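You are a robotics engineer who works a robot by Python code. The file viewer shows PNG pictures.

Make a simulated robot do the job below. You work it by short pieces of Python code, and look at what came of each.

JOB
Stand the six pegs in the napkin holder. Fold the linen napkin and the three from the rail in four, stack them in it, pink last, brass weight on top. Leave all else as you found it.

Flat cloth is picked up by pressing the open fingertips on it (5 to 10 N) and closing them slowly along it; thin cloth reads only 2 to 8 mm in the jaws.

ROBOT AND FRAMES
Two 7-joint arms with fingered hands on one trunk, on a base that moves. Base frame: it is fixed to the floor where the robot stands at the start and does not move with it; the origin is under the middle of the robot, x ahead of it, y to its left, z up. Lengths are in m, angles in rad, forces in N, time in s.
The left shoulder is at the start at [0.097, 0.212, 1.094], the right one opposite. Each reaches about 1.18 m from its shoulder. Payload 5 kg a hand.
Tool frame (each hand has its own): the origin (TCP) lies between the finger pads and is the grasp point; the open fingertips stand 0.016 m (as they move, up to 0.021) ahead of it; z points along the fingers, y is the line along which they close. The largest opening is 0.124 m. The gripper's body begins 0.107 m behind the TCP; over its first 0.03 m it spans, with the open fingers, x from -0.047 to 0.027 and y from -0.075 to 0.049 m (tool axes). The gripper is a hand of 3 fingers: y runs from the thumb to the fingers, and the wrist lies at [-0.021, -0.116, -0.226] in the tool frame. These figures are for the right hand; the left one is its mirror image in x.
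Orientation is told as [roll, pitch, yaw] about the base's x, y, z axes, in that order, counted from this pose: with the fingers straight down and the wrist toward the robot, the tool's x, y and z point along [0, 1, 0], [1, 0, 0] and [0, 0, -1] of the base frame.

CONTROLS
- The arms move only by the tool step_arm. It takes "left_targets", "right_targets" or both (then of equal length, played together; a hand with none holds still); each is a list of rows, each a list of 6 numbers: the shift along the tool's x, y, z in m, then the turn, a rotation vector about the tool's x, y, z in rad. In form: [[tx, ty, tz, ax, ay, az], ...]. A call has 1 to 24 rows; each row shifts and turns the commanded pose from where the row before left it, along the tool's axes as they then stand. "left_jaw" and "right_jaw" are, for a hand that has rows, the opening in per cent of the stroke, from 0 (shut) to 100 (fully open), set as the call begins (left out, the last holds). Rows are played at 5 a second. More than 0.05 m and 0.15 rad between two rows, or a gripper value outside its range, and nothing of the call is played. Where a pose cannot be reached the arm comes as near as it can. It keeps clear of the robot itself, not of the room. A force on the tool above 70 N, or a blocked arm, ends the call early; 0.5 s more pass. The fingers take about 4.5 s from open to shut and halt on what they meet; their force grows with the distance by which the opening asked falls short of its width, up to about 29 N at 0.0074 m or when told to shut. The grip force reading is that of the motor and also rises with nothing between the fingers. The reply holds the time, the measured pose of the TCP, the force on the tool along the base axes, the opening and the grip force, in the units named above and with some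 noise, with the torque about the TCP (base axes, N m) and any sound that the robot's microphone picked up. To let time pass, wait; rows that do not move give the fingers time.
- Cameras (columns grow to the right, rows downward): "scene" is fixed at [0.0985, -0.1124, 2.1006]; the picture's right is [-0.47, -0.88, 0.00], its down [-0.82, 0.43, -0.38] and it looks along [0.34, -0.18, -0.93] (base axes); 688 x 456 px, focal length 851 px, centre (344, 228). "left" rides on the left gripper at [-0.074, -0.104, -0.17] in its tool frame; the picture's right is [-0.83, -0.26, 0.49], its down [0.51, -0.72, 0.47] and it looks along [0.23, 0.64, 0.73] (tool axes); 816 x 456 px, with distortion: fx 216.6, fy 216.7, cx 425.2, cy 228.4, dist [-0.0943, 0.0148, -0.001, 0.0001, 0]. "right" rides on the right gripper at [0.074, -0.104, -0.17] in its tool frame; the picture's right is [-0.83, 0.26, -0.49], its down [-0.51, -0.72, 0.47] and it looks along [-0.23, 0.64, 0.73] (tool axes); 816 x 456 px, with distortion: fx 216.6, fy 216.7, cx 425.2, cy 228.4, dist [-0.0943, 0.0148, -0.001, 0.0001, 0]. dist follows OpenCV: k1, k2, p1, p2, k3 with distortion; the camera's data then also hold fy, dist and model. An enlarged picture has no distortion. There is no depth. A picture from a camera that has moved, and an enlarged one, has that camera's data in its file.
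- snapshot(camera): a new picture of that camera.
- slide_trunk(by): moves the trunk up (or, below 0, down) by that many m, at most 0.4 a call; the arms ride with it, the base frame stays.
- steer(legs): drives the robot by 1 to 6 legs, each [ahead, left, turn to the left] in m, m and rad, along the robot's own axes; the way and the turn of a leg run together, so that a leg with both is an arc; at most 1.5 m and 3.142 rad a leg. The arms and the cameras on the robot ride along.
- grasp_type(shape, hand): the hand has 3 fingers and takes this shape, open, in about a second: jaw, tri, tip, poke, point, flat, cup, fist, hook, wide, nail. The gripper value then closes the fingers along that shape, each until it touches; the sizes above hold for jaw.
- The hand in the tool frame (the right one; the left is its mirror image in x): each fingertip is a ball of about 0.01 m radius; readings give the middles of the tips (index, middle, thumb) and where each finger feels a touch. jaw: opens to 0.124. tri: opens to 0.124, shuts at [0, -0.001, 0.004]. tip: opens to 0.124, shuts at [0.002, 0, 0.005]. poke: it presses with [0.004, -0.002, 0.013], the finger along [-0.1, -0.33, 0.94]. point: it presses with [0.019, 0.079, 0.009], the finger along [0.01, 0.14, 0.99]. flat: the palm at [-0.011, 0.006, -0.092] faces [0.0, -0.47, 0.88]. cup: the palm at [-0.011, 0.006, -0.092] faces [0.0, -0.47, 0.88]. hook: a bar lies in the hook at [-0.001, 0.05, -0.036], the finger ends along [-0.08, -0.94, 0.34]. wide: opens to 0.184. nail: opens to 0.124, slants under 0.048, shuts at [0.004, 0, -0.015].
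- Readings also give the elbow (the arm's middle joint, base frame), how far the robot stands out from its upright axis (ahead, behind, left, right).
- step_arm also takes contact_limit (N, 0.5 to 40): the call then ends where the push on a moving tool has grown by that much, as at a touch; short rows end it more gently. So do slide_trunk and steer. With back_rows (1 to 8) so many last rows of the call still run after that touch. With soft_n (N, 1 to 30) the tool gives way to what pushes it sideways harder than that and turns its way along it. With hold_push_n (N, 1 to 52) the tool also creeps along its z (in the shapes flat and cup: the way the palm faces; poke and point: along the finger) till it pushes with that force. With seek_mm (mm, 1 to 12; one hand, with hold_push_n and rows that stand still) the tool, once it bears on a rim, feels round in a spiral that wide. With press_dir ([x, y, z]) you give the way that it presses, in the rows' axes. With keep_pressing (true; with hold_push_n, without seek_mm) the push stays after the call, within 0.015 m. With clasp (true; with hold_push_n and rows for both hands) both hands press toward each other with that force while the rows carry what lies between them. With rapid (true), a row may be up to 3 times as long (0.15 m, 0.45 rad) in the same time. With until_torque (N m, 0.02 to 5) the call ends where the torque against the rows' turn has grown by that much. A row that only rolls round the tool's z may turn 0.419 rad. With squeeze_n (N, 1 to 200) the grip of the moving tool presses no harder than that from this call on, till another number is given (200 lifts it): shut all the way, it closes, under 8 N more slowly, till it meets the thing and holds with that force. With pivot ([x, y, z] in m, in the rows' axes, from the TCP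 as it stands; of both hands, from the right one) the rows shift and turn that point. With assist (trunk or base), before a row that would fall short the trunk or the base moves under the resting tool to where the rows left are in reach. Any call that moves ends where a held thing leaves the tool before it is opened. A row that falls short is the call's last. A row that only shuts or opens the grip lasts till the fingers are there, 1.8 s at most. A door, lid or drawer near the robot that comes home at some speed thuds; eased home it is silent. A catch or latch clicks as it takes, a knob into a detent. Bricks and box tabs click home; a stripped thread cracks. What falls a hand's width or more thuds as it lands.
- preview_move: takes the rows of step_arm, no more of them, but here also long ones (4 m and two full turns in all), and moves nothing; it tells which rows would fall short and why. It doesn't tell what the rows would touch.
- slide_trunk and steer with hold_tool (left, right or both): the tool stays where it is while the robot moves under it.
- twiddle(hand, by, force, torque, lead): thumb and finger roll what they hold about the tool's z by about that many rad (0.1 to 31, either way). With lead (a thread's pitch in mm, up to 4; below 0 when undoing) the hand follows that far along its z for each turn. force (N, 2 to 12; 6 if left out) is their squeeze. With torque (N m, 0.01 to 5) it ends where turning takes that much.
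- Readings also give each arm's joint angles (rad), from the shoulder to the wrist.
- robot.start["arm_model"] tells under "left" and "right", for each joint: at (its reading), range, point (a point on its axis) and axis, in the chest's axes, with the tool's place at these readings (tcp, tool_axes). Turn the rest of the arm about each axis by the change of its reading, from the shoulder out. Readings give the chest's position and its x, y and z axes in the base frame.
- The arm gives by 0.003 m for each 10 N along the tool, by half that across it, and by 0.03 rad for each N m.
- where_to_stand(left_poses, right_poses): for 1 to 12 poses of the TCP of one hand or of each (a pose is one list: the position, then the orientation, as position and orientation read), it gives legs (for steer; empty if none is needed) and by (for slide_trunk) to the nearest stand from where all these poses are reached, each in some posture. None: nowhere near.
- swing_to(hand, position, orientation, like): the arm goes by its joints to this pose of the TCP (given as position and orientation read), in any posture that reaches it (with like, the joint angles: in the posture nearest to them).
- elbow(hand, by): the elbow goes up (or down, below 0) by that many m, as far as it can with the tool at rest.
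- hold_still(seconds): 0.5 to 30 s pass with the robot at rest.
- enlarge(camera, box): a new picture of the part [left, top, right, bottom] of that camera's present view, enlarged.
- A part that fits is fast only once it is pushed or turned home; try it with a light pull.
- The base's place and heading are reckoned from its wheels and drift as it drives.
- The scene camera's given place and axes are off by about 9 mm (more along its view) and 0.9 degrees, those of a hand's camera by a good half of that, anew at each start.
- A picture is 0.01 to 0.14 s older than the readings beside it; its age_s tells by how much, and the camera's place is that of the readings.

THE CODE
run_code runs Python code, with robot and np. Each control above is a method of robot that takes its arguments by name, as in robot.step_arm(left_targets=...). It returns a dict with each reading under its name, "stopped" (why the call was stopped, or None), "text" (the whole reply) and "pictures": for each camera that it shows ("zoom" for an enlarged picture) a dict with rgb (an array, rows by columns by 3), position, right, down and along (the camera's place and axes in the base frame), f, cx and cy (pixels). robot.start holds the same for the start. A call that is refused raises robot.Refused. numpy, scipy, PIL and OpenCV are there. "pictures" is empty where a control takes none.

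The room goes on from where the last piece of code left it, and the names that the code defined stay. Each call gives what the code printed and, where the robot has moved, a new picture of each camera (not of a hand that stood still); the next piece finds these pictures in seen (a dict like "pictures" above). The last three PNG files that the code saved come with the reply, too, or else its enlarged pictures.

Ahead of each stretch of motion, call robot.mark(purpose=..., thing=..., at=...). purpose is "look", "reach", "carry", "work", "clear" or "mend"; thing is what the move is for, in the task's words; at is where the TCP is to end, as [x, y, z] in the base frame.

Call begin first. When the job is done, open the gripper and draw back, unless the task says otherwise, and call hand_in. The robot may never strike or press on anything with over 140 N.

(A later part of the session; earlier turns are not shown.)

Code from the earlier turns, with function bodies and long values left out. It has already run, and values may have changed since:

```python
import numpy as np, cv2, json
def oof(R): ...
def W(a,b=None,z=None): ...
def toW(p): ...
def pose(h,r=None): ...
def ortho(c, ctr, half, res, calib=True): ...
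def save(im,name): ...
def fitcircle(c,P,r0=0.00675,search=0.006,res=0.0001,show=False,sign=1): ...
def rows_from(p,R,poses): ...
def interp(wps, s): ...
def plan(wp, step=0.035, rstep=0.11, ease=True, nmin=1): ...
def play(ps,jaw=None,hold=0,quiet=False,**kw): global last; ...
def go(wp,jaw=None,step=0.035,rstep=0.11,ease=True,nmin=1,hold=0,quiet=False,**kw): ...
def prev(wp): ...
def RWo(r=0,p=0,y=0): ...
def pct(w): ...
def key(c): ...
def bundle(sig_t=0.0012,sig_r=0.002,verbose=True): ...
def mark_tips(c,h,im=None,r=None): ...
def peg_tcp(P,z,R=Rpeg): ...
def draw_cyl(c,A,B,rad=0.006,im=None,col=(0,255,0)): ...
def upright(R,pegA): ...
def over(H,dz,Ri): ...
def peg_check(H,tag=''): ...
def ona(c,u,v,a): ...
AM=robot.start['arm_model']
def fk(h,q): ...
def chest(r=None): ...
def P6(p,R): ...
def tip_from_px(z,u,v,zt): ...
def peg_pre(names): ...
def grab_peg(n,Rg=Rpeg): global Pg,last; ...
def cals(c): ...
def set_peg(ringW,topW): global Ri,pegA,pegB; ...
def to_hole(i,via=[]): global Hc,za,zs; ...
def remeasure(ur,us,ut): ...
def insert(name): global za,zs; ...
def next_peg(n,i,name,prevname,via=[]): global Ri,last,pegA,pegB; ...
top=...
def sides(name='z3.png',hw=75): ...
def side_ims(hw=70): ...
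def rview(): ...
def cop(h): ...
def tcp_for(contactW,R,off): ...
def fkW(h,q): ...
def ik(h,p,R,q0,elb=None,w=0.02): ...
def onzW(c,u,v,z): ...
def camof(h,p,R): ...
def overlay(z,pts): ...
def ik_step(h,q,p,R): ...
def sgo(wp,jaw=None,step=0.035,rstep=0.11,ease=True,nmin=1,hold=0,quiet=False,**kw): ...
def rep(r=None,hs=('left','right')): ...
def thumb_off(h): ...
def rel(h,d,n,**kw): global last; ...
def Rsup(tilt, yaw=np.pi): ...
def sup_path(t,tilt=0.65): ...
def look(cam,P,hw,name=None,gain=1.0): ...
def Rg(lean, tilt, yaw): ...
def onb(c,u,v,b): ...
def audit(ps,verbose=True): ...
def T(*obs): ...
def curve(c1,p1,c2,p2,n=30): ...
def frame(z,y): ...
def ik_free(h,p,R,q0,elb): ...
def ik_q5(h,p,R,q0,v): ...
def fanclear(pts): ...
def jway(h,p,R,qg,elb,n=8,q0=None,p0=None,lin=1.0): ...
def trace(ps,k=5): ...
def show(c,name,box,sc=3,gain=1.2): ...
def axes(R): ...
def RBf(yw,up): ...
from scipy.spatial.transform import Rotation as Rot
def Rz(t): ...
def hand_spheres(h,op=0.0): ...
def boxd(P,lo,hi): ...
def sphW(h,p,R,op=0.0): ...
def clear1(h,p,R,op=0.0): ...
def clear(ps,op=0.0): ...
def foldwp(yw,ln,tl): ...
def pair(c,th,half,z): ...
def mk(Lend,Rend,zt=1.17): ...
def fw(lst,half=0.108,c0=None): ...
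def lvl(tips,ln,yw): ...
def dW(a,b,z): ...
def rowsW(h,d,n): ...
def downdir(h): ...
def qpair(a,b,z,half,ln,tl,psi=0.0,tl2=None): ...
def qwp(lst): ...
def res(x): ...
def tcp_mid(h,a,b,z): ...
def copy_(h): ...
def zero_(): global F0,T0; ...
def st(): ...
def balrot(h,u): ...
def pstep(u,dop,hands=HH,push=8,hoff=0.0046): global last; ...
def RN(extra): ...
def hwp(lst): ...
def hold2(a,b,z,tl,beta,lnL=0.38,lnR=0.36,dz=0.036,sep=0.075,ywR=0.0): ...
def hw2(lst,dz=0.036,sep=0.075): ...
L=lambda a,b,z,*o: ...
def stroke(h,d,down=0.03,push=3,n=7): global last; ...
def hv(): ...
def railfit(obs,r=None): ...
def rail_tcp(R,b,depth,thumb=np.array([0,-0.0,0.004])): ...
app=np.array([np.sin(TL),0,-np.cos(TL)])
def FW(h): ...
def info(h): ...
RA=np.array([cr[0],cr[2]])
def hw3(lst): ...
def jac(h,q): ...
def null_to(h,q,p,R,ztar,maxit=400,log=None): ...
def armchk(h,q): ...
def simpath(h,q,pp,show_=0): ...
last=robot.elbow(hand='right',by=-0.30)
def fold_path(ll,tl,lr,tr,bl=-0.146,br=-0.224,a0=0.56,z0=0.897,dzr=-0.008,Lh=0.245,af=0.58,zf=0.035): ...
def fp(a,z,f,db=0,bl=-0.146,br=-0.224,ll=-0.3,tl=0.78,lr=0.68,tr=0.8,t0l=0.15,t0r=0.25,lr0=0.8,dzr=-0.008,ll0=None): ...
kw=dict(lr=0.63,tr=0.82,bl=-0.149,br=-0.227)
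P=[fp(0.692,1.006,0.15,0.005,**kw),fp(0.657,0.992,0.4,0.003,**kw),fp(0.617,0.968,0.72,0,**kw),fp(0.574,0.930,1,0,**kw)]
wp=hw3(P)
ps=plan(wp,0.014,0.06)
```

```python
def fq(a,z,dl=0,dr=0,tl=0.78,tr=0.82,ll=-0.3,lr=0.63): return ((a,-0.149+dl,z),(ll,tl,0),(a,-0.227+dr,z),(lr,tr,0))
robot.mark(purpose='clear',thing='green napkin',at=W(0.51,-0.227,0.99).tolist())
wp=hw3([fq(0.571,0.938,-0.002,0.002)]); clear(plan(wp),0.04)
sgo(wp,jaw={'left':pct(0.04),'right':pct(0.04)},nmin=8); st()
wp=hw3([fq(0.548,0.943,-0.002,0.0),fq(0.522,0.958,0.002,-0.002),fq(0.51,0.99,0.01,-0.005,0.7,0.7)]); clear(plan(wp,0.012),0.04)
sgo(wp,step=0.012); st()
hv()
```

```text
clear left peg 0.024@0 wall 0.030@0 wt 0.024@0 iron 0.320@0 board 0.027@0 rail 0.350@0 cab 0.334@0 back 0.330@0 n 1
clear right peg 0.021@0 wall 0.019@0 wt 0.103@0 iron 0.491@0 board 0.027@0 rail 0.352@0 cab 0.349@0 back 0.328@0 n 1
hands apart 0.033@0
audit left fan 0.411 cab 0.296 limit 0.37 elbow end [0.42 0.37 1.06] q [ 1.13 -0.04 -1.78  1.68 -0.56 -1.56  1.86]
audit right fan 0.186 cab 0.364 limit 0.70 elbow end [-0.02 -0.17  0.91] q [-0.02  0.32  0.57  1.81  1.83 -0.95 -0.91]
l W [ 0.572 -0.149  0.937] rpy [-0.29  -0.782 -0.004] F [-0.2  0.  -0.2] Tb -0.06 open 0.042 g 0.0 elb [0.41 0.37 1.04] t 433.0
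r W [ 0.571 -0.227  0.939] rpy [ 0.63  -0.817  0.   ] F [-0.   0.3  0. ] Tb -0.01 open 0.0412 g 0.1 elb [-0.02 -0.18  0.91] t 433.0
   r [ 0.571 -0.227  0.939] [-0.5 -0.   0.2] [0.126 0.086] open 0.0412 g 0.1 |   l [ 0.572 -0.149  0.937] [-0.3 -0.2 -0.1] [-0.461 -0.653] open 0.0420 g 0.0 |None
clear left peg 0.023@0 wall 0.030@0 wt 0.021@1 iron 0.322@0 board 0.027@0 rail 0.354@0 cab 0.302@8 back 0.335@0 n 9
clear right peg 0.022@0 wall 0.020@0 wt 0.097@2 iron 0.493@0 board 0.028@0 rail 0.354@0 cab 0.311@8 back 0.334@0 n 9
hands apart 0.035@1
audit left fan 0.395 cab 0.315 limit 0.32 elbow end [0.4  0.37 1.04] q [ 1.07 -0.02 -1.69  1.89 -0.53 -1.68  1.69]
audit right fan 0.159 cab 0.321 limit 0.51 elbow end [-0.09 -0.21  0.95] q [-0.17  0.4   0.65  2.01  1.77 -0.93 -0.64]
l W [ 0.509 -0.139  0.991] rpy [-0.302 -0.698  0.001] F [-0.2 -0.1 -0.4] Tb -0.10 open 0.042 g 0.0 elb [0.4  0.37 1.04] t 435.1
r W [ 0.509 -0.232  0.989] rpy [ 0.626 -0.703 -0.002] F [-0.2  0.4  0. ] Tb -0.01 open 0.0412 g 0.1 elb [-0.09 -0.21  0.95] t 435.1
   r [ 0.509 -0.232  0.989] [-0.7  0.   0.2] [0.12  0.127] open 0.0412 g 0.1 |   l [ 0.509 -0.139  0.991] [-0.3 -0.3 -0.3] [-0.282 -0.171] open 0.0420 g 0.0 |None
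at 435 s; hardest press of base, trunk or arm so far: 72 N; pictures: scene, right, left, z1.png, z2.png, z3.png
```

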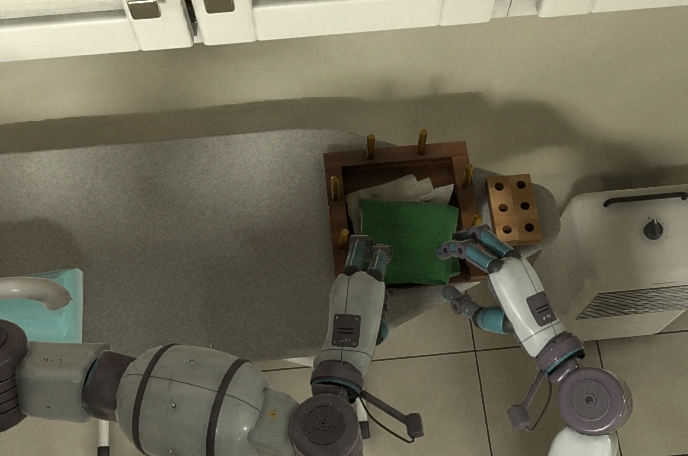

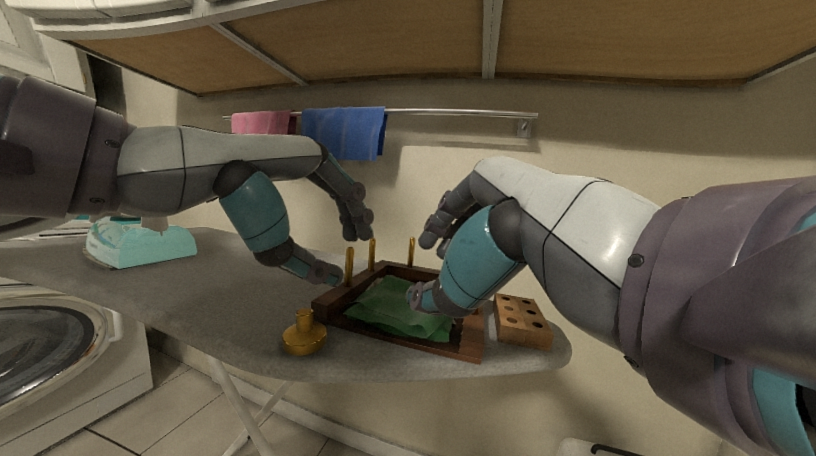

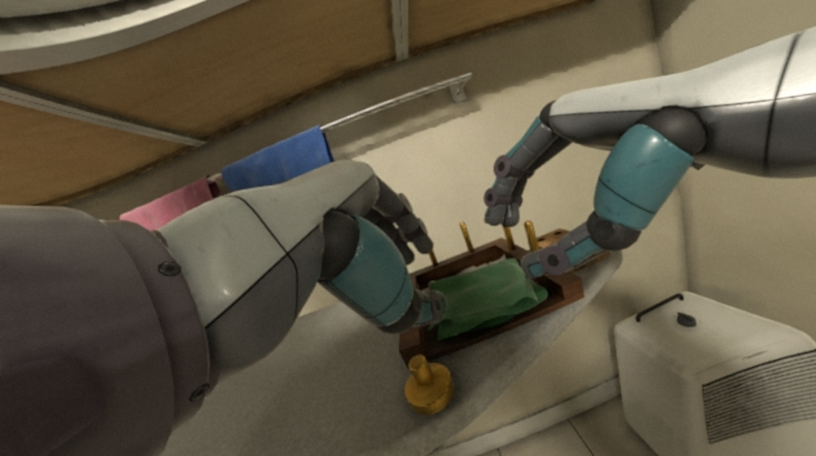

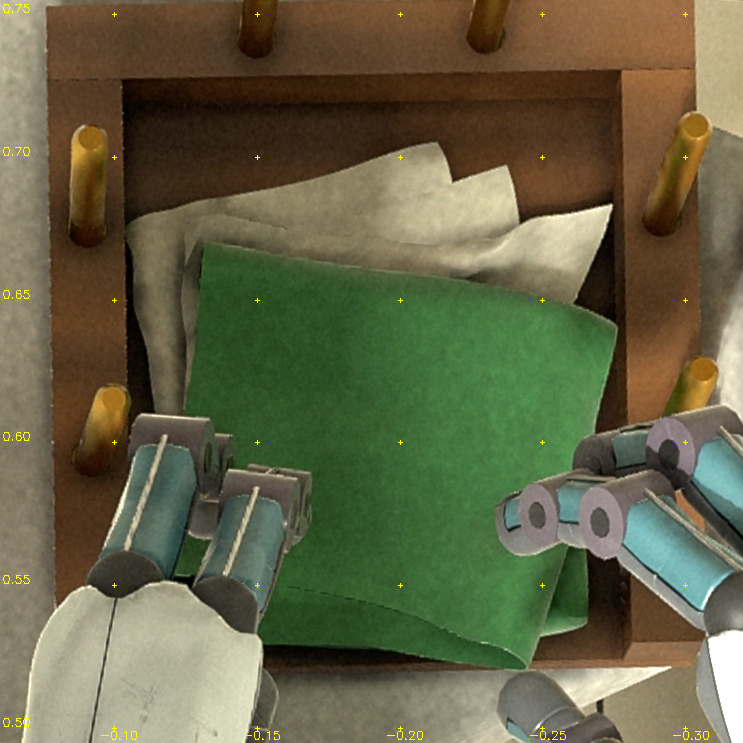

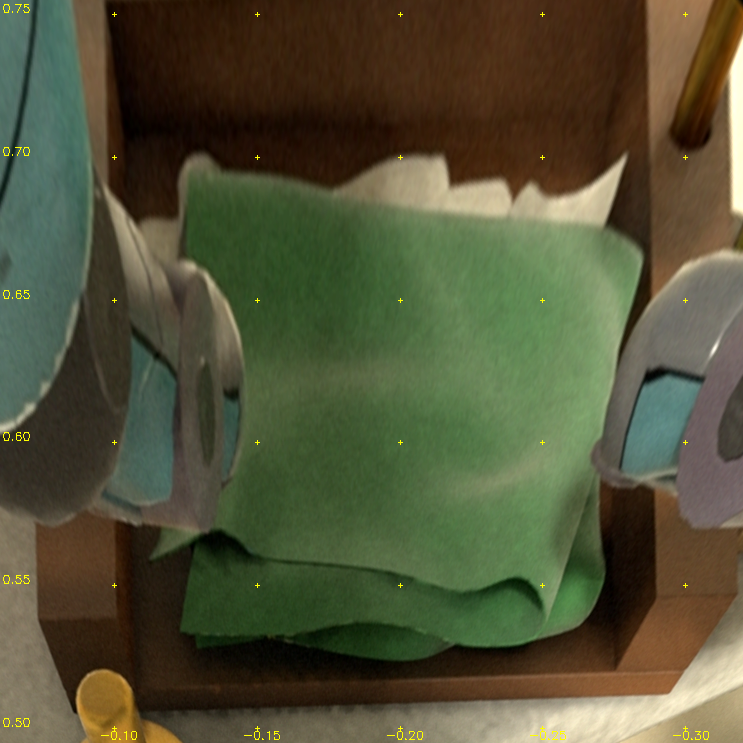

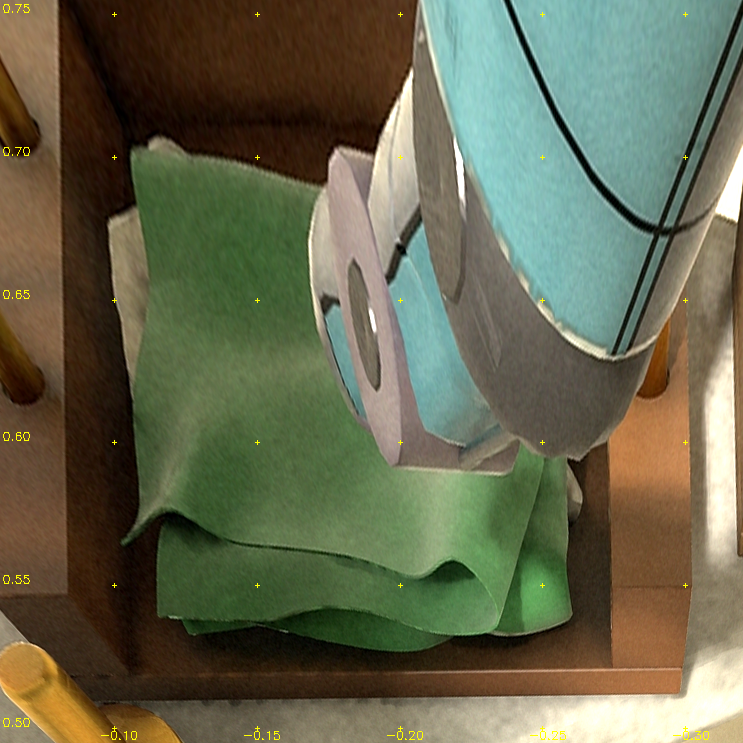

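```python
def armS(h,q,p,R,op=0.04):
    pts=toW(fkW(h,q)[2]); P,r=sphW(h,p,R,op)
    F=[pts[3]+(pts[5]-pts[3])*t for t in np.linspace(0,1,7)]+[pts[1]+(pts[3]-pts[1])*t for t in (0.3,0.55,0.8)]
    return np.vstack([P,F]),np.r_[r,[.085,.08,.085,.085,.075,.055,.058],[.075]*3]
def both(ps,q0=None,op=0.045,verbose=True):
    q={h:np.array(last[h+'_joint angles']) for h in ('left','right')} if q0 is None else dict(q0)
    n=len(next(iter(ps.values()))); m=[]; M={h:[] for h in ps}
    for i in range(n):
        S={}
        for h in ('left','right'):
            if h in ps:
                p,R=ps[h][i]; qo=q[h]; q[h]=ik_step(h,q[h],p,R); M[h].append(armchk(h,q[h])+(-np.abs(q[h]-qo).max(),))
            else: p,R=fkW(h,q[h])[:2]
            S[h]=armS(h,q[h],p,R,op)
        (A,ra),(B,rb)=S['left'],S['right']
        m.append((np.linalg.norm(A[:,None]-B[None],axis=2)-ra[:,None]-rb[None]).min())
    if verbose:
        for h in ps: print(' ',h,'fan %.3f board %.3f cab %.3f lim %.2f |q6| %.2f dq %.2f'%tuple(np.min(M[h],0)),'elb',toW(fkW(h,q[h])[2])[3].round(2),'q',q[h].round(2))
        print('  arms apart %.3f@%d of %d'%(min(m),int(np.argmin(m)),n))
    return q
def plan_from(start,wp,step=0.035,rstep=0.11):
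    global pose
    po=pose
    try:
        pose=lambda h:start[h]
        return plan(wp,step,rstep)
    finally: pose=po
Rs=Rg(0.25,0.35,0); th=np.array([0,-0.031,0.003])
pS=W(0.628,-0.243,0.94)-Rs@th
RLw,zf=RBf(0.45,0.05)
for Lw in [(0.52,0.36,1.10),(0.50,0.33,1.07),(0.55,0.40,1.10)]:
    wp={'right':[(W(0.57,-0.235,0.99),Rg(0.45,0.55,0)),(pS+[0,0,0.02],Rs),(pS,Rs)],'left':[(W(0.51,-0.05,1.05),Rg(-0.6,0.6,0)),(W(0.51,0.15,1.10),Rg(-1.1,0.3,0.2)),(W(*Lw),RLw)]}
    ps=plan(wp); print(Lw); q=both(ps); clear(ps,0.04)
    RR=Rg(-0.5,1.2,0)
    wp2={'right':[(W(0.65,-0.2,1.05),Rg(0.15,0.55,0)),(W(0.72,0.05,1.2),Rg(-0.2,1.0,0)),(rail_tcp(RR,0.228,-0.055),RR),(rail_tcp(RR,0.228,0.0065),RR)]}
    ps2=plan_from({'right':(pS,Rs)},wp2); q2=both(ps2,q); clear(ps2,0.045)
axes(RLw); print(oof(RLw))
```

```text
(0.52, 0.36, 1.1)
  right fan 0.159 board 0.119 cab 0.234 lim 0.47 |q6| 0.82 dq -0.13 elb [ 0.05 -0.31  0.98] q [ 0.12  0.66  0.28  1.93  0.94 -0.93  0.03]
  left fan 0.487 board 0.053 cab 0.270 lim -0.55 |q6| 0.52 dq -0.23 elb [0.06 0.86 1.16] q [ 0.14  1.2  -0.64  2.39 -1.13 -0.55  3.56]
  arms apart 0.066@0 of 17
clear right peg 0.017@16 wall 0.038@16 wt 0.120@0 iron 0.495@16 board 0.053@16 rail 0.220@10 cab 0.240@10 back 0.237@10 n 17
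clear left peg 0.058@0 wall 0.073@0 wt 0.055@0 iron 0.049@16 board 0.091@0 rail 0.295@9 cab 0.222@9 back 0.375@9 n 17
hands apart 0.066@0
  right fan 0.171 board 0.079 cab 0.095 lim -0.01 |q6| 0.76 dq -0.17 elb [0.27 0.19 0.98] q [ 0.66 -0.39 -0.35  1.72 -1.5  -0.76  0.7 ]
  arms apart -0.005@20 of 21
clear right peg 0.027@0 wall 0.053@0 wt 0.165@0 iron 0.165@20 board 0.066@0 rail 0.007@20 cab 0.019@18 back 0.068@20 n 21
(0.5, 0.33, 1.07)
  right fan 0.159 board 0.119 cab 0.232 lim 0.47 |q6| 0.82 dq -0.13 elb [ 0.05 -0.31  0.98] q [ 0.12  0.66  0.28  1.93  0.94 -0.93  0.03]
  left fan 0.488 board 0.054 cab 0.272 lim -0.49 |q6| 0.55 dq -0.25 elb [0.05 0.84 1.12] q [ 0.12  1.12 -0.71  2.38 -1.18 -0.57  3.49]
  arms apart 0.067@0 of 16
clear right peg 0.017@15 wall 0.038@15 wt 0.120@0 iron 0.495@15 board 0.053@15 rail 0.219@9 cab 0.239@9 back 0.237@9 n 16
clear left peg 0.058@0 wall 0.073@0 wt 0.056@0 iron 0.023@15 board 0.091@0 rail 0.296@9 cab 0.222@8 back 0.375@9 n 16
hands apart 0.067@0
  right fan 0.171 board 0.079 cab 0.095 lim -0.01 |q6| 0.76 dq -0.17 elb [0.27 0.19 0.98] q [ 0.66 -0.39 -0.35  1.72 -1.5  -0.76  0.7 ]
  arms apart -0.020@20 of 21
clear right peg 0.027@0 wall 0.053@0 wt 0.165@0 iron 0.165@20 board 0.066@0 rail 0.007@20 cab 0.019@18 back 0.068@20 n 21
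(0.55, 0.4, 1.1)
  right fan 0.159 board 0.119 cab 0.232 lim 0.47 |q6| 0.82 dq -0.13 elb [ 0.05 -0.31  0.98] q [ 0.12  0.66  0.28  1.93  0.94 -0.93  0.03]
  left fan 0.487 board 0.053 cab 0.269 lim -0.69 |q6| 0.44 dq -0.23 elb [0.05 0.86 1.17] q [ 0.06  1.21 -0.48  2.31 -1.2  -0.45  3.7 ]
  arms apart 0.067@0 of 18
clear right peg 0.017@17 wall 0.038@17 wt 0.120@0 iron 0.495@17 board 0.053@17 rail 0.219@9 cab 0.239@9 back 0.237@10 n 18
clear left peg 0.058@0 wall 0.073@0 wt 0.055@0 iron 0.047@17 board 0.091@0 rail 0.282@17 cab 0.222@9 back 0.348@17 n 18
hands apart 0.067@0
  right fan 0.171 board 0.079 cab 0.095 lim -0.01 |q6| 0.76 dq -0.17 elb [0.27 0.19 0.98] q [ 0.66 -0.39 -0.35  1.72 -1.5  -0.76  0.7 ]
  arms apart 0.034@20 of 21
clear right peg 0.027@0 wall 0.053@0 wt 0.165@0 iron 0.165@20 board 0.066@0 rail 0.007@20 cab 0.019@18 back 0.068@20 n 21
[-1.621  0.     0.047]
at 435 s; hardest press of base, trunk or arm so far: 72 N; pictures: none, as the robot has not moved
```

```python
def quick(h,q,pp):
    lo,hi=np.array(AM[h]['range']).T; lim=s6=9; dq=0; eb=[]
    cp,cR=chest()
    for p,R in pp:
        qo=q
        for _ in range(3):
            a,B,pts,ax=fk(h,q); a=cp+cR@a; B=cR@B; pts=cp+pts@cR.T; ax=ax@cR.T
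            e=np.r_[p-a,Rot.from_matrix(R@B.T).as_rotvec()]; J=np.vstack([np.cross(ax,a-pts).T,ax.T])
            q=q+J.T@np.linalg.solve(J@J.T+1e-5*np.eye(6),e)
        lim=min(lim,(q-lo).min(),(hi-q).min()); s6=min(s6,abs(q[5])); dq=max(dq,np.abs(q-qo).max()); eb.append(toW(pts[3]))
    return q,lim,s6,dq,np.array(eb)
ql=np.array(last['left_joint angles'])
RG=RBf(0.45,0.05)[0]
import itertools,time
t0=time.time(); out=[]
for (yw,up),(v1) in itertools.product([(0.45,0.05),(0.8,0.0),(1.1,-0.1),(0.8,-0.4),(1.2,-0.4)],[0,1]):
    Rw=RBf(yw,up)[0]
    for Lw in [(0.60,0.42,1.11)]:
        w=[(W(0.53,0.0,1.06),Rg(-0.6,0.75,0) if v1 else Rot.from_matrix(pose('left')[1]).as_matrix()@Rot.from_rotvec(0.55*Rot.from_matrix(pose('left')[1].T@Rw).as_rotvec()).as_matrix()),(W(*Lw),Rw)]
        pp=plan({'left':w},0.05,0.15)['left']; q,lim,s6,dq,eb=quick('left',ql,pp)
        pp2=plan_from({'left':w[-1]},{'left':[(W(0.61,0.17,1.125),RG),(W(0.66,0.06,1.125),RG)]},0.05,0.15)['left']; q2,lim2,s62,dq2,eb2=quick('left',q,pp2)
        print(yw,up,v1,'lim %.2f s6 %.2f dq %.2f'%(lim,s6,dq),eb[-1].round(2),q.round(2),'| lim %.2f s6 %.2f dq %.2f'%(lim2,s62,dq2),eb2[-1].round(2),q2.round(2))
print(time.time()-t0)
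```

```text
0.45 0.05 0 lim -0.90 s6 0.56 dq 0.28 [0.12 0.88 1.24] [ 0.66  1.34 -1.07  2.22 -1.23 -0.56  3.9 ] | lim -0.79 s6 0.57 dq 0.20 [0.34 0.64 1.05] [ 0.95  0.54 -1.28  2.07 -0.63 -0.89  3.01]
0.45 0.05 1 lim -0.92 s6 0.60 dq 0.32 [0.13 0.88 1.25] [ 0.8   1.35 -1.22  2.22 -1.23 -0.6   3.92] | lim -0.82 s6 0.61 dq 0.19 [0.36 0.64 1.07] [ 1.03  0.56 -1.36  2.07 -0.64 -0.93  3.08]
0.8 0.0 0 lim -0.42 s6 1.02 dq 0.16 [0.15 0.86 1.21] [ 0.79  1.26 -1.26  2.36 -0.81 -1.02  3.42] | lim -0.39 s6 0.88 dq 0.11 [0.36 0.64 1.07] [ 1.02  0.55 -1.35  2.07 -0.64 -0.93  3.07]
0.8 0.0 1 lim -0.43 s6 1.03 dq 0.19 [0.15 0.87 1.22] [ 0.84  1.27 -1.31  2.36 -0.82 -1.03  3.44] | lim -0.40 s6 0.90 dq 0.11 [0.36 0.64 1.08] [ 1.05  0.56 -1.39  2.07 -0.64 -0.95  3.1 ]
1.1 -0.1 0 lim -0.11 s6 1.43 dq 0.13 [0.18 0.83 1.15] [ 0.76  1.1  -1.2   2.44 -0.63 -1.43  3.11] | lim -0.13 s6 0.86 dq 0.11 [0.35 0.64 1.06] [ 0.99  0.55 -1.32  2.07 -0.63 -0.91  3.04]
1.1 -0.1 1 lim -0.13 s6 1.36 dq 0.15 [0.19 0.83 1.16] [ 0.81  1.11 -1.25  2.44 -0.63 -1.45  3.13] | lim -0.16 s6 0.88 dq 0.11 [0.36 0.64 1.07] [ 1.02  0.55 -1.36  2.07 -0.64 -0.93  3.07]
0.8 -0.4 0 lim 0.01 s6 1.04 dq 0.13 [0.15 0.87 1.23] [ 0.75  1.28 -1.    2.47 -0.18 -1.04  2.78] | lim 0.05 s6 0.75 dq 0.10 [0.3  0.62 1.  ] [ 0.81  0.49 -1.12  2.07 -0.6  -0.81  2.85]
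0.8 -0.4 1 lim 0.02 s6 1.06 dq 0.14 [0.16 0.87 1.25] [ 0.99  1.31 -1.26  2.47 -0.2  -1.06  2.87] | lim -0.11 s6 0.85 dq 0.11 [0.35 0.64 1.05] [ 0.97  0.54 -1.3   2.07 -0.63 -0.9   3.02]
1.2 -0.4 0 lim 0.01 s6 1.65 dq 0.10 [0.2 0.8 1.1] [ 0.68  0.96 -0.93  2.5  -0.3  -1.65  2.69] | lim 0.01 s6 0.76 dq 0.15 [0.3  0.62 1.  ] [ 0.81  0.49 -1.12  2.07 -0.6  -0.81  2.85]
1.2 -0.4 1 lim 0.01 s6 1.38 dq 0.14 [0.22 0.81 1.14] [ 0.84  1.02 -1.11  2.5  -0.27 -1.68  2.79] | lim -0.07 s6 0.83 dq 0.14 [0.34 0.63 1.04] [ 0.93  0.53 -1.25  2.07 -0.63 -0.88  2.98]
0.1617879867553711
at 435 s; hardest press of base, trunk or arm so far: 72 N; pictures: none, as the robot has not moved
```

```python
for zt in [0.98,0.93,0.90]:
    q0=null_to('left',ql,*pose('left'),zt); print('start',toW(fkW('left',q0)[2])[3].round(2),q0.round(2))
    for (yw,up) in [(0.45,0.05),(0.8,-0.1),(1.1,-0.1)]:
        Rw=RBf(yw,up)[0]; Lw=(0.60,0.42,1.11)
        w=[(W(0.55,0.1,1.08),pose('left')[1]@Rot.from_rotvec(0.55*Rot.from_matrix(pose('left')[1].T@Rw).as_rotvec()).as_matrix()),(W(*Lw),Rw)]
        pp=plan({'left':w},0.05,0.15)['left']; q,lim,s6,dq,eb=quick('left',q0,pp)
        pp2=plan_from({'left':w[-1]},{'left':[(W(0.61,0.17,1.125),RG),(W(0.66,0.06,1.125),RG)]},0.05,0.15)['left']; q2,lim2,s62,dq2,eb2=quick('left',q,pp2)
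        print('  ',yw,up,'lim %.2f s6 %.2f dq %.2f'%(lim,s6,dq),eb[-1].round(2),q.round(2),'| lim %.2f s6 %.2f dq %.2f'%(lim2,s62,dq2),eb2[-1].round(2),q2.round(2))
# wait with fingers forward, then swing in
for Rw,Lw in [(Rg(0,1.2,0),(0.66,0.46,1.12)),(Rg(-0.3,1.0,0),(0.64,0.45,1.11)),(Rg(-0.5,1.2,0.5),(0.64,0.45,1.11)),(Rg(-0.3,0.8,0),(0.66,0.45,1.11))]:
    w=[(W(0.58,0.15,1.08),Rg(-0.3,0.9,0)),(W(*Lw),Rw)]
    pp=plan({'left':w},0.05,0.15)['left']; q,lim,s6,dq,eb=quick('left',ql,pp)
    pp2=plan_from({'left':w[-1]},{'left':[(W(0.61,0.17,1.125),RG),(W(0.66,0.06,1.125),RG)]},0.05,0.15)['left']; q2,lim2,s62,dq2,eb2=quick('left',q,pp2)
    print('fw lim %.2f s6 %.2f dq %.2f'%(lim,s6,dq),eb[-1].round(2),q.round(2),'| lim %.2f s6 %.2f dq %.2f'%(lim2,s62,dq2),eb2[-1].round(2),q2.round(2))
```

```text
start [0.34 0.38 0.98] [ 0.87 -0.02 -1.53  1.89 -0.68 -1.56  1.51]
   0.45 0.05 lim -0.58 s6 0.28 dq 0.28 [0.05 0.84 1.13] [ 0.09  1.11 -0.36  2.22 -1.07 -0.28  3.59] | lim -0.50 s6 0.34 dq 0.18 [0.29 0.61 0.99] [ 0.77  0.47 -1.08  2.07 -0.59 -0.79  2.8 ]
   0.8 -0.1 lim -0.13 s6 0.91 dq 0.19 [0.11 0.86 1.17] [ 0.42  1.21 -0.79  2.4  -0.63 -0.91  3.13] | lim -0.09 s6 0.73 dq 0.10 [0.29 0.61 0.99] [ 0.77  0.47 -1.07  2.07 -0.59 -0.79  2.8 ]
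   1.1 -0.1 lim 0.04 s6 1.33 dq 0.15 [0.14 0.81 1.09] [ 0.47  1.01 -0.86  2.44 -0.65 -1.33  2.96] | lim 0.04 s6 0.75 dq 0.11 [0.3  0.62 1.  ] [ 0.8   0.49 -1.11  2.07 -0.6  -0.81  2.84]
start [0.25 0.36 0.93] [ 0.65 -0.04 -1.36  1.89 -0.81 -1.4   1.34]
   0.45 0.05 lim 0.13 s6 0.13 dq 0.14 [0.02 0.79 1.06] [-0.    0.92 -0.16  2.22 -0.3  -0.13  2.72] | lim 0.23 s6 0.18 dq 0.12 [0.22 0.54 0.93] [ 0.54  0.32 -0.81  2.07 -0.45 -0.64  2.43]
   0.8 -0.1 lim 0.07 s6 0.74 dq 0.15 [0.04 0.8  1.07] [ 0.08  0.95 -0.34  2.4  -0.46 -0.74  2.75] | lim 0.12 s6 0.61 dq 0.09 [0.23 0.56 0.94] [ 0.58  0.35 -0.85  2.07 -0.48 -0.67  2.5 ]
   1.1 -0.1 lim 0.07 s6 1.14 dq 0.12 [0.07 0.75 1.01] [ 0.18  0.79 -0.5   2.44 -0.65 -1.14  2.71] | lim 0.08 s6 0.64 dq 0.10 [0.25 0.57 0.95] [ 0.63  0.39 -0.91  2.07 -0.52 -0.7   2.59]
start [0.16 0.34 0.9 ] [ 0.43 -0.11 -1.2   1.89 -0.93 -1.22  1.18]
   0.45 0.05 lim 0.13 s6 0.12 dq 0.12 [0.01 0.78 1.04] [-0.02  0.86 -0.11  2.22  0.19 -0.12  2.2 ] | lim 0.23 s6 0.17 dq 0.10 [0.15 0.46 0.89] [ 0.37  0.13 -0.6   2.07 -0.21 -0.55  1.97]
   0.8 -0.1 lim 0.07 s6 0.63 dq 0.11 [-0.01  0.7   0.97] [-0.02  0.65 -0.11  2.4  -0.17 -0.63  2.25] | lim 0.12 s6 0.54 dq 0.09 [0.17 0.48 0.9 ] [ 0.42  0.18 -0.65  2.07 -0.29 -0.57  2.11]
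   1.1 -0.1 lim 0.07 s6 0.93 dq 0.11 [0.   0.63 0.93] [ 0.03  0.47 -0.25  2.44 -0.57 -0.93  2.37] | lim 0.08 s6 0.56 dq 0.09 [0.19 0.52 0.91] [ 0.48  0.25 -0.73  2.07 -0.38 -0.61  2.28]
fw lim 0.14 s6 1.31 dq 0.11 [0.22 0.85 1.25] [ 1.29  1.2  -1.72  2.28 -0.96 -1.31  2.  ] | lim -0.26 s6 0.95 dq 0.12 [0.39 0.65 1.11] [ 1.15  0.57 -1.5   2.07 -0.64 -1.    3.18]
fw lim 0.11 s6 0.91 dq 0.12 [0.17 0.88 1.29] [ 1.31  1.34 -1.69  2.31 -0.9  -0.91  2.25] | lim -0.26 s6 0.91 dq 0.11 [0.39 0.65 1.11] [ 1.15  0.57 -1.5   2.07 -0.64 -1.    3.19]
fw lim 0.13 s6 1.08 dq 0.18 [0.18 0.87 1.26] [ 1.16  1.29 -1.61  2.26 -1.01 -1.08  2.76] | lim -0.27 s6 0.96 dq 0.11 [0.39 0.65 1.11] [ 1.16  0.57 -1.51  2.07 -0.64 -1.01  3.19]
fw lim 0.11 s6 0.77 dq 0.13 [0.18 0.88 1.3 ] [ 1.4   1.34 -1.64  2.3  -0.5  -0.77  2.06] | lim -0.21 s6 0.78 dq 0.13 [0.37 0.65 1.09] [ 1.09  0.56 -1.43  2.07 -0.64 -0.97  3.13]
at 435 s; hardest press of base, trunk or arm so far: 72 N; pictures: none, as the robot has not moved
```

```python
RLw=RBf(0.8,-0.1)[0]; LW=W(0.60,0.42,1.11)
robot.mark(purpose='clear',thing='green napkin',at=LW.tolist())
last=robot.elbow(hand='left',by=-0.135); st(); print(toW(np.array(last['left_elbow'])),np.round(last['left_joint angles'],2))
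Rl0=pose('left')[1]; dv=Rot.from_matrix(Rl0.T@RLw).as_rotvec()
wp={'right':[(W(0.55,-0.235,0.99),Rg(0.5,0.6,0)),(pS+[0,0,0.03],Rg(0.3,0.4,0)),(pS,Rs)],'left':[(W(0.52,-0.03,1.05),Rl0@Rot.from_rotvec(0.25*dv).as_matrix()),(W(0.56,0.2,1.10),Rl0@Rot.from_rotvec(0.65*dv).as_matrix()),(LW,RLw)]}
ps=plan(wp); q=both(ps); clear(ps,0.045)
```

```text
r [ 0.509 -0.232  0.99 ] [-0.4 -0.2  0.2] [-0.002  0.108] open 0.0412 g 0.0 |   l [ 0.51  -0.139  0.991] [-0.2 -0.2 -0.1] [-0.482 -0.553] open 0.0420 g 0.2 |None
[0.2   0.348 0.908] [ 0.52 -0.08 -1.26  1.88 -0.89 -1.29  1.24]
  right fan 0.159 board 0.119 cab 0.238 lim 0.47 |q6| 0.83 dq -0.08 elb [ 0.05 -0.3   0.98] q [ 0.13  0.65  0.28  1.93  0.94 -0.94  0.02]
  left fan 0.479 board 0.127 cab 0.315 lim 0.05 |q6| 0.65 dq -0.09 elb [0.   0.73 1.  ] q [-0.01  0.73 -0.16  2.4  -0.26 -0.65  2.4 ]
  arms apart 0.068@0 of 18
clear right peg 0.018@17 wall 0.037@17 wt 0.119@0 iron 0.495@17 board 0.052@17 rail 0.220@10 cab 0.244@10 back 0.235@17 n 18
clear left peg 0.055@0 wall 0.070@0 wt 0.053@0 iron 0.066@17 board 0.088@0 rail 0.238@17 cab 0.240@10 back 0.303@17 n 18
hands apart 0.068@0
at 437 s; hardest press of base, trunk or arm so far: 72 N; pictures: scene
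```

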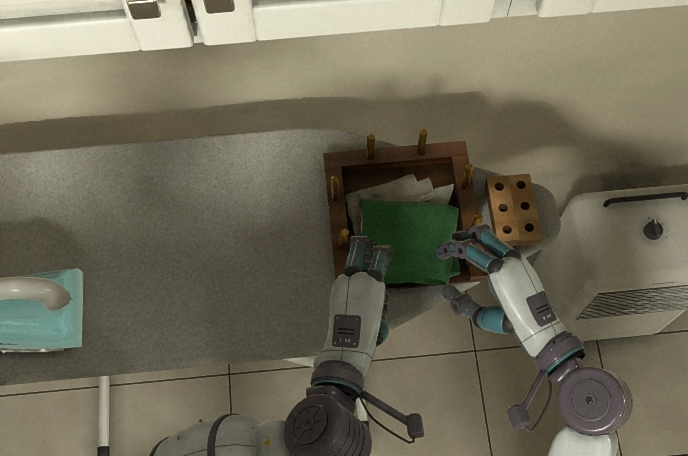

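```python
Rs=Rg(0.2,0.58,0); pS=W(0.628,-0.240,0.938)-Rs@th
clear({'right':[(pS+dW(da,0,dz),Rs) for da in (0,0.025) for dz in (0,-0.038)]},0.041)
wp={'right':[(W(0.55,-0.235,0.99),Rg(0.5,0.66,0)),(pS+[0,0,0.025]+dW(-0.01,0,0),Rg(0.25,0.6,0)),(pS,Rs)],'left':[(W(0.52,-0.03,1.05),Rl0@Rot.from_rotvec(0.25*dv).as_matrix()),(W(0.56,0.2,1.10),Rl0@Rot.from_rotvec(0.65*dv).as_matrix()),(LW,RLw)]}
ps=plan(wp); q=both(ps); clear(ps,0.045)
robot.mark(purpose='reach',thing='green napkin',at=pS.tolist())
sgo(wp,jaw={'left':pct(0.065)}); st()
top('scene',(0.625,-0.19),(0.13,0.13),z=0.9,res=0.00035,name='z1.png',gain=1.7);top('right',(0.625,-0.19),(0.13,0.13),z=0.9,res=0.00035,name='z2.png',gain=1.7)
```

```text
clear right peg -0.006@3 wall 0.019@1 wt 0.111@3 iron 0.468@3 board 0.012@1 rail 0.242@2 cab 0.276@2 back 0.222@2 n 4
  right fan 0.162 board 0.107 cab 0.290 lim 0.48 |q6| 0.76 dq -0.08 elb [ 0.02 -0.24  0.94] q [ 0.06  0.48  0.37  1.98  0.94 -0.77 -0.21]
  left fan 0.479 board 0.127 cab 0.315 lim 0.05 |q6| 0.65 dq -0.09 elb [0.   0.73 1.  ] q [-0.01  0.73 -0.16  2.4  -0.26 -0.65  2.4 ]
  arms apart 0.068@0 of 18
clear right peg 0.020@17 wall 0.038@17 wt 0.119@0 iron 0.474@17 board 0.049@17 rail 0.260@10 cab 0.256@10 back 0.246@17 n 18
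clear left peg 0.055@0 wall 0.070@0 wt 0.053@0 iron 0.066@17 board 0.088@0 rail 0.238@17 cab 0.240@10 back 0.303@17 n 18
hands apart 0.068@0
audit right fan 0.162 cab 0.281 limit 0.48 elbow end [ 0.02 -0.24  0.94] q [ 0.06  0.48  0.37  1.98  0.94 -0.77 -0.21]
audit left fan 0.415 cab 0.235 limit 0.05 elbow end [0.   0.73 1.  ] q [-0.01  0.73 -0.16  2.4  -0.26 -0.65  2.4 ]
r W [ 0.653 -0.241  0.958] rpy [ 0.197 -0.583  0.005] F [0.3 0.3 0.2] Tb 0.05 open 0.0412 g 0.1 elb [ 0.02 -0.24  0.94] t 441.3
l W [0.6   0.419 1.111] rpy [-1.468 -0.003  0.798] F [-0.4 -0.2 -0.1] Tb -0.06 open 0.063 g 0.0 elb [0.01 0.74 1.01] t 441.3
   r [ 0.653 -0.241  0.958] [-0.2  0.   0.4] [-0.11   0.029] open 0.0412 g 0.1 |   l [0.6   0.419 1.111] [-0.5 -0.4  0. ] [inf inf] open 0.0630 g 0.0 |None
at 441 s; hardest press of base, trunk or arm so far: 72 N; pictures: scene, right, left, z1.png, z2.png
```

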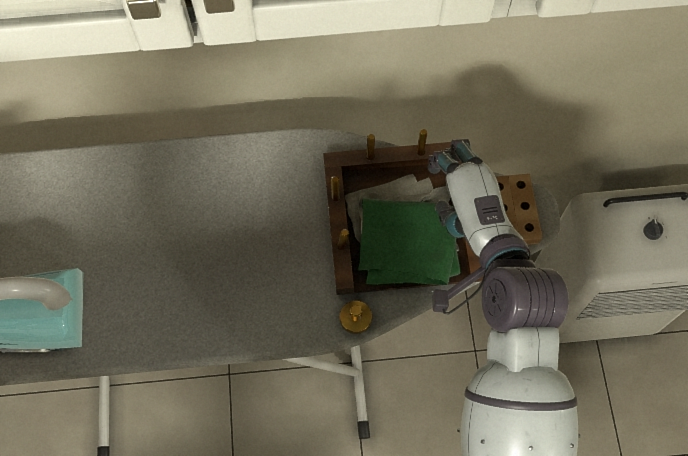

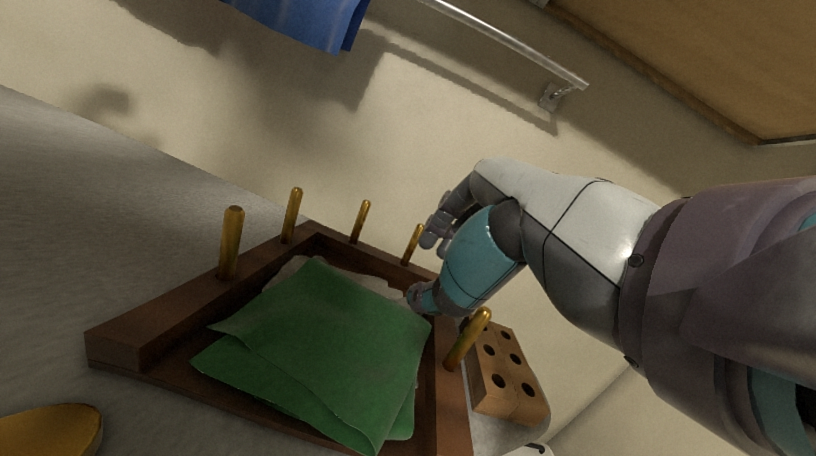

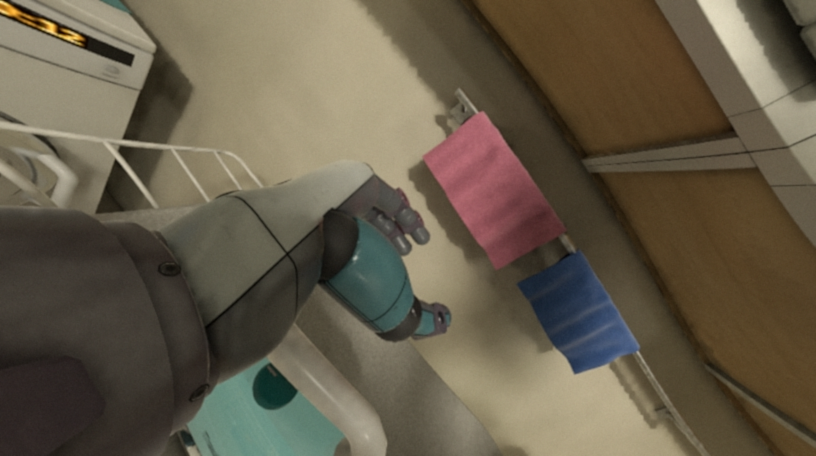

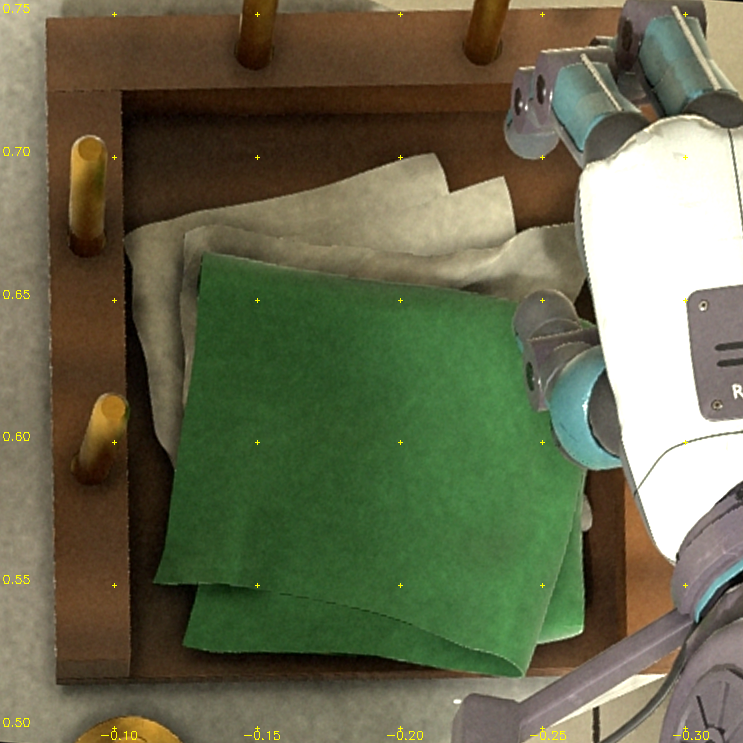

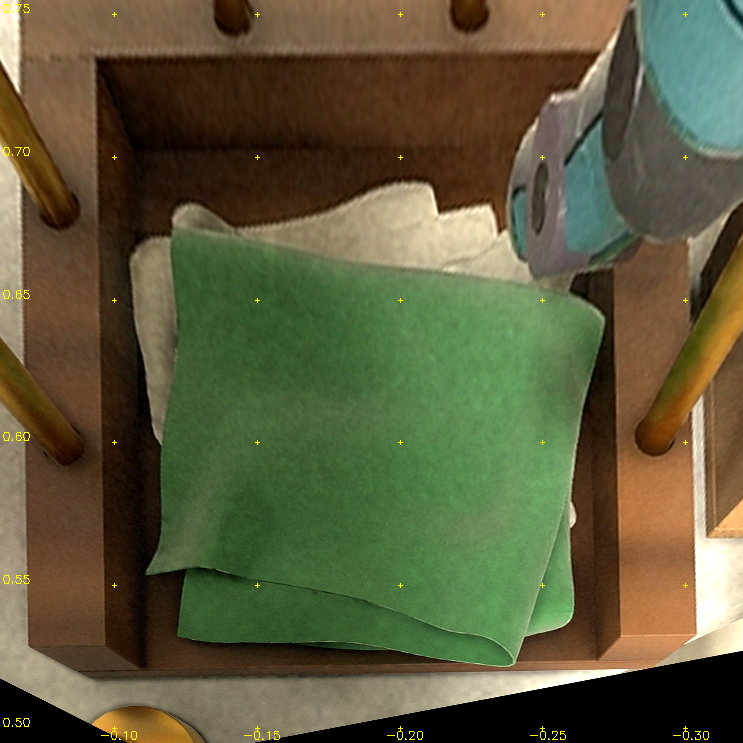

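```python
for b_,ln in [(-0.228,0.1),(-0.225,0.05),(-0.222,0.1)]:
    Rs=Rg(ln,0.58,0); pS=W(0.632,b_,0.925)-Rs@th
    print(b_,ln); clear({'right':[(pS+dW(da,0,dz),Rs) for da in (0,0.024) for dz in (0,-0.026)]},0.041)
print(last['right_fingertips'])
```

```text
-0.228 0.1
clear right peg 0.014@3 wall 0.018@3 wt 0.089@1 iron 0.437@1 board 0.011@1 rail 0.248@2 cab 0.287@2 back 0.220@2 n 4
-0.225 0.05
clear right peg 0.015@2 wall 0.019@3 wt 0.081@1 iron 0.425@1 board 0.011@1 rail 0.248@2 cab 0.286@2 back 0.221@2 n 4
-0.222 0.1
clear right peg 0.013@2 wall 0.018@3 wt 0.086@1 iron 0.431@3 board 0.011@1 rail 0.248@2 cab 0.287@2 back 0.220@2 n 4
[[0.0091, 0.0293, 0.0051], [-0.0153, 0.0296, 0.0051], [0.0003, -0.0314, 0.0032]]
at 441 s; hardest press of base, trunk or arm so far: 72 N; pictures: none, as the robot has not moved
```

```python
Rs=Rg(0.1,0.58,0); pS=W(0.634,-0.228,0.925)-Rs@th
robot.mark(purpose='work',thing='green napkin',at=(pS+dW(0.024,0,0)).tolist())
sgo({'right':[(pS,Rs)]},step=0.01,rstep=0.05)
stroke('right',(0.024,0.002,0),down=0.028,push=2,n=7); st()
top('scene',(0.625,-0.19),(0.13,0.13),z=0.9,res=0.00035,name='z1.png',gain=1.7);top('right',(0.625,-0.19),(0.13,0.13),z=0.9,res=0.00035,name='z2.png',gain=1.7)
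```

```text
audit right fan 0.218 cab 0.302 limit 0.50 elbow end [ 0.03 -0.21  0.92] q [ 0.08  0.41  0.35  2.01  0.75 -0.77 -0.18]
r W [ 0.658 -0.228  0.944] rpy [ 0.108 -0.576 -0.007] F [ 0.5  0.2 -0.3] Tb -0.01 open 0.0412 g 0.0 elb [ 0.03 -0.21  0.92] t 442.1
stopped in row 10 (right hand): the force on the tool changed by as much as was asked; the commanded pose now lies on the row's line, as far along as the tool got [ 0.658 -0.229  0.921] [0.7, 0.1, 0.6]
None [ 0.682 -0.227  0.92 ] [-1.2, 0.7, 2.3]
   r [ 0.682 -0.226  0.949] [-0.2 -0.2  0. ] [inf inf] open 0.0407 g 0.0 |   l [0.6   0.419 1.111] [-0.7 -0.2  0.1] [0.336 1.1  ] open 0.0630 g 0.0 |None
at 448 s; hardest press of base, trunk or arm so far: 72 N; pictures: scene, right, z1.png, z2.png
```

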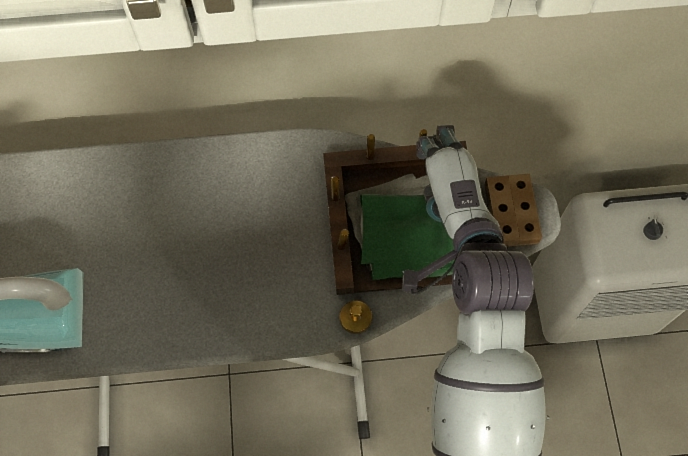

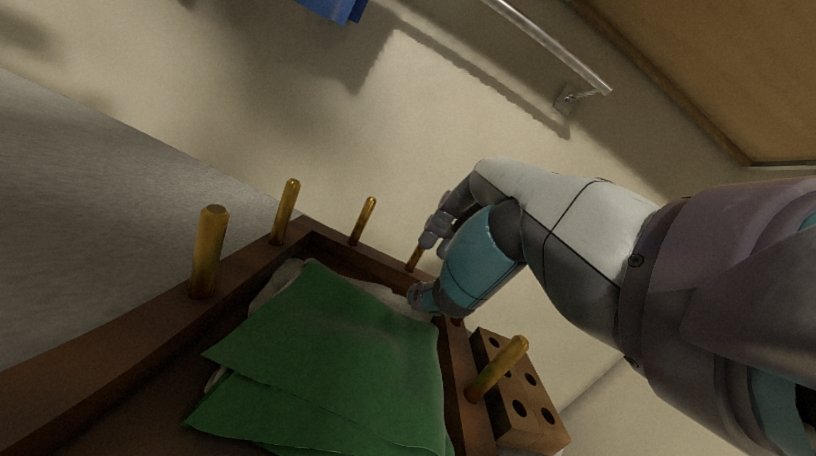

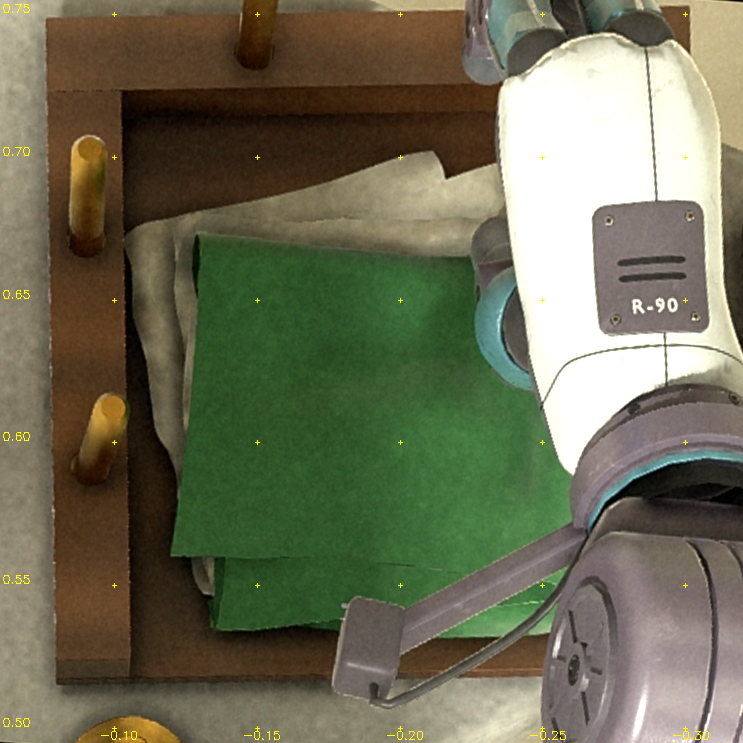

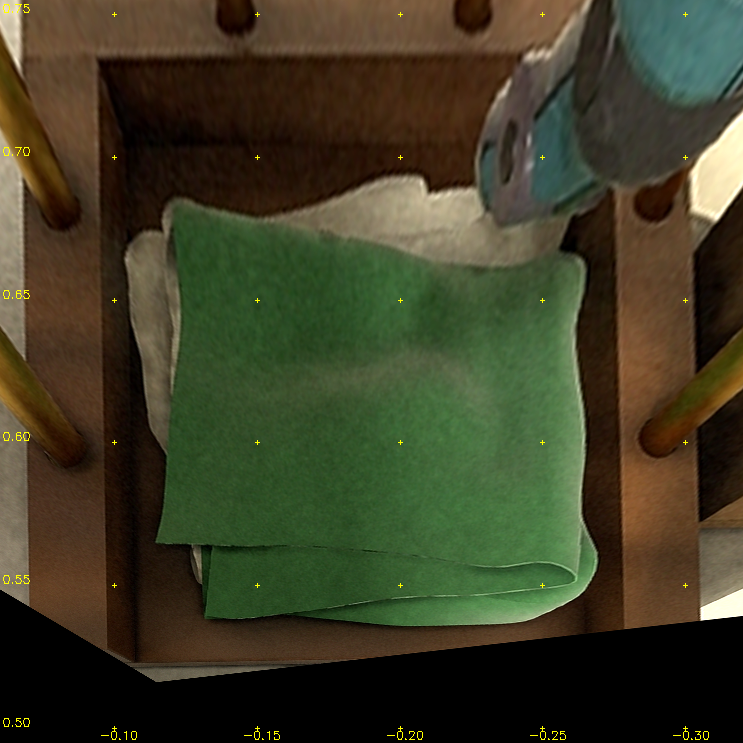

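```python
print(RA,app)
RR=Rg(-0.5,1.2,0)
wp={'right':[(W(0.672,-0.22,1.02),Rg(0.1,0.65,0)),(W(0.72,0.03,1.19),Rg(-0.2,1.0,0)),(rail_tcp(RR,0.228,-0.055),RR)]}
ps=plan(wp); q=both(ps); clear(ps,0.045); trace(ps,3)
wp2={'right':wp['right']+[(rail_tcp(RR,0.228,0.0065),RR)]}
print(prev(wp2))
zL=look('left',W(0.835,0.27,1.22),45,'z1.png',1.4)
```

```text
[0.838 1.264] [ 0.932  0.    -0.362]
  right fan 0.246 board 0.094 cab 0.094 lim -0.51 |q6| 0.19 dq -0.52 elb [0.15 0.35 1.05] q [ 0.44 -0.83 -0.12  1.87 -1.83 -0.31  0.63]
  arms apart 0.020@18 of 19
clear right peg 0.018@0 wall 0.055@0 wt 0.128@0 iron 0.176@14 board 0.057@0 rail 0.035@16 cab 0.015@18 back 0.126@18 n 19
r [ 0.68 -0.22  0.97] [ 0.14  0.42  0.33  2.    0.72 -0.8  -0.15] [[0.05, -0.21, 0.92], [0.46, -0.27, 1.09]]
r [ 0.68 -0.18  1.05] [ 0.19  0.34  0.32  2.16  0.56 -0.85 -0.07] [[0.07, -0.18, 0.91], [0.45, -0.22, 1.14]]
r [ 0.7 -0.1  1.1] [ 0.27  0.15  0.19  2.27  0.21 -0.88 -0.04] [[0.11, -0.08, 0.89], [0.45, -0.11, 1.17]]
r [ 0.71 -0.02  1.16] [ 0.35 -0.06  0.04  2.31 -0.13 -0.85 -0.06] [[0.15, 0.02, 0.89], [0.46, -0.0, 1.2]]
r [0.73 0.07 1.21] [ 0.39 -0.3  -0.1   2.24 -0.5  -0.72 -0.07] [[0.16, 0.14, 0.91], [0.48, 0.11, 1.22]]
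r [0.76 0.16 1.25] [ 0.41 -0.62 -0.15  2.07 -0.98 -0.46  0.02] [[0.16, 0.28, 0.98], [0.52, 0.22, 1.24]]
r [0.78 0.23 1.28] [ 0.44 -0.83 -0.12  1.87 -1.83 -0.31  0.63] [[0.15, 0.35, 1.05], [0.55, 0.32, 1.25]]
every row is in reach
right fingertips at the last pose, as now bent (base frame): [[0.882, -0.119, 1.285], [0.864, -0.135, 1.29], [0.855, -0.115, 1.231]]
{'stopped': None, 'text': 'every row is in reach\nright fingertips at the last pose, as now bent (base frame): [[0.882, -0.119, 1.285], [0.864, -0.135, 1.29], [0.855, -0.115, 1.231]]', 'every row is in reach': '', 'right fingertips at the last pose, as now bent (base frame)': [[0.882, -0.119, 1.285], [0.864, -0.135, 1.29], [0.855, -0.115, 1.231]], 'pictures': {}}
at 448 s; hardest press of base, trunk or arm so far: 72 N; pictures: scene, z1.png
```

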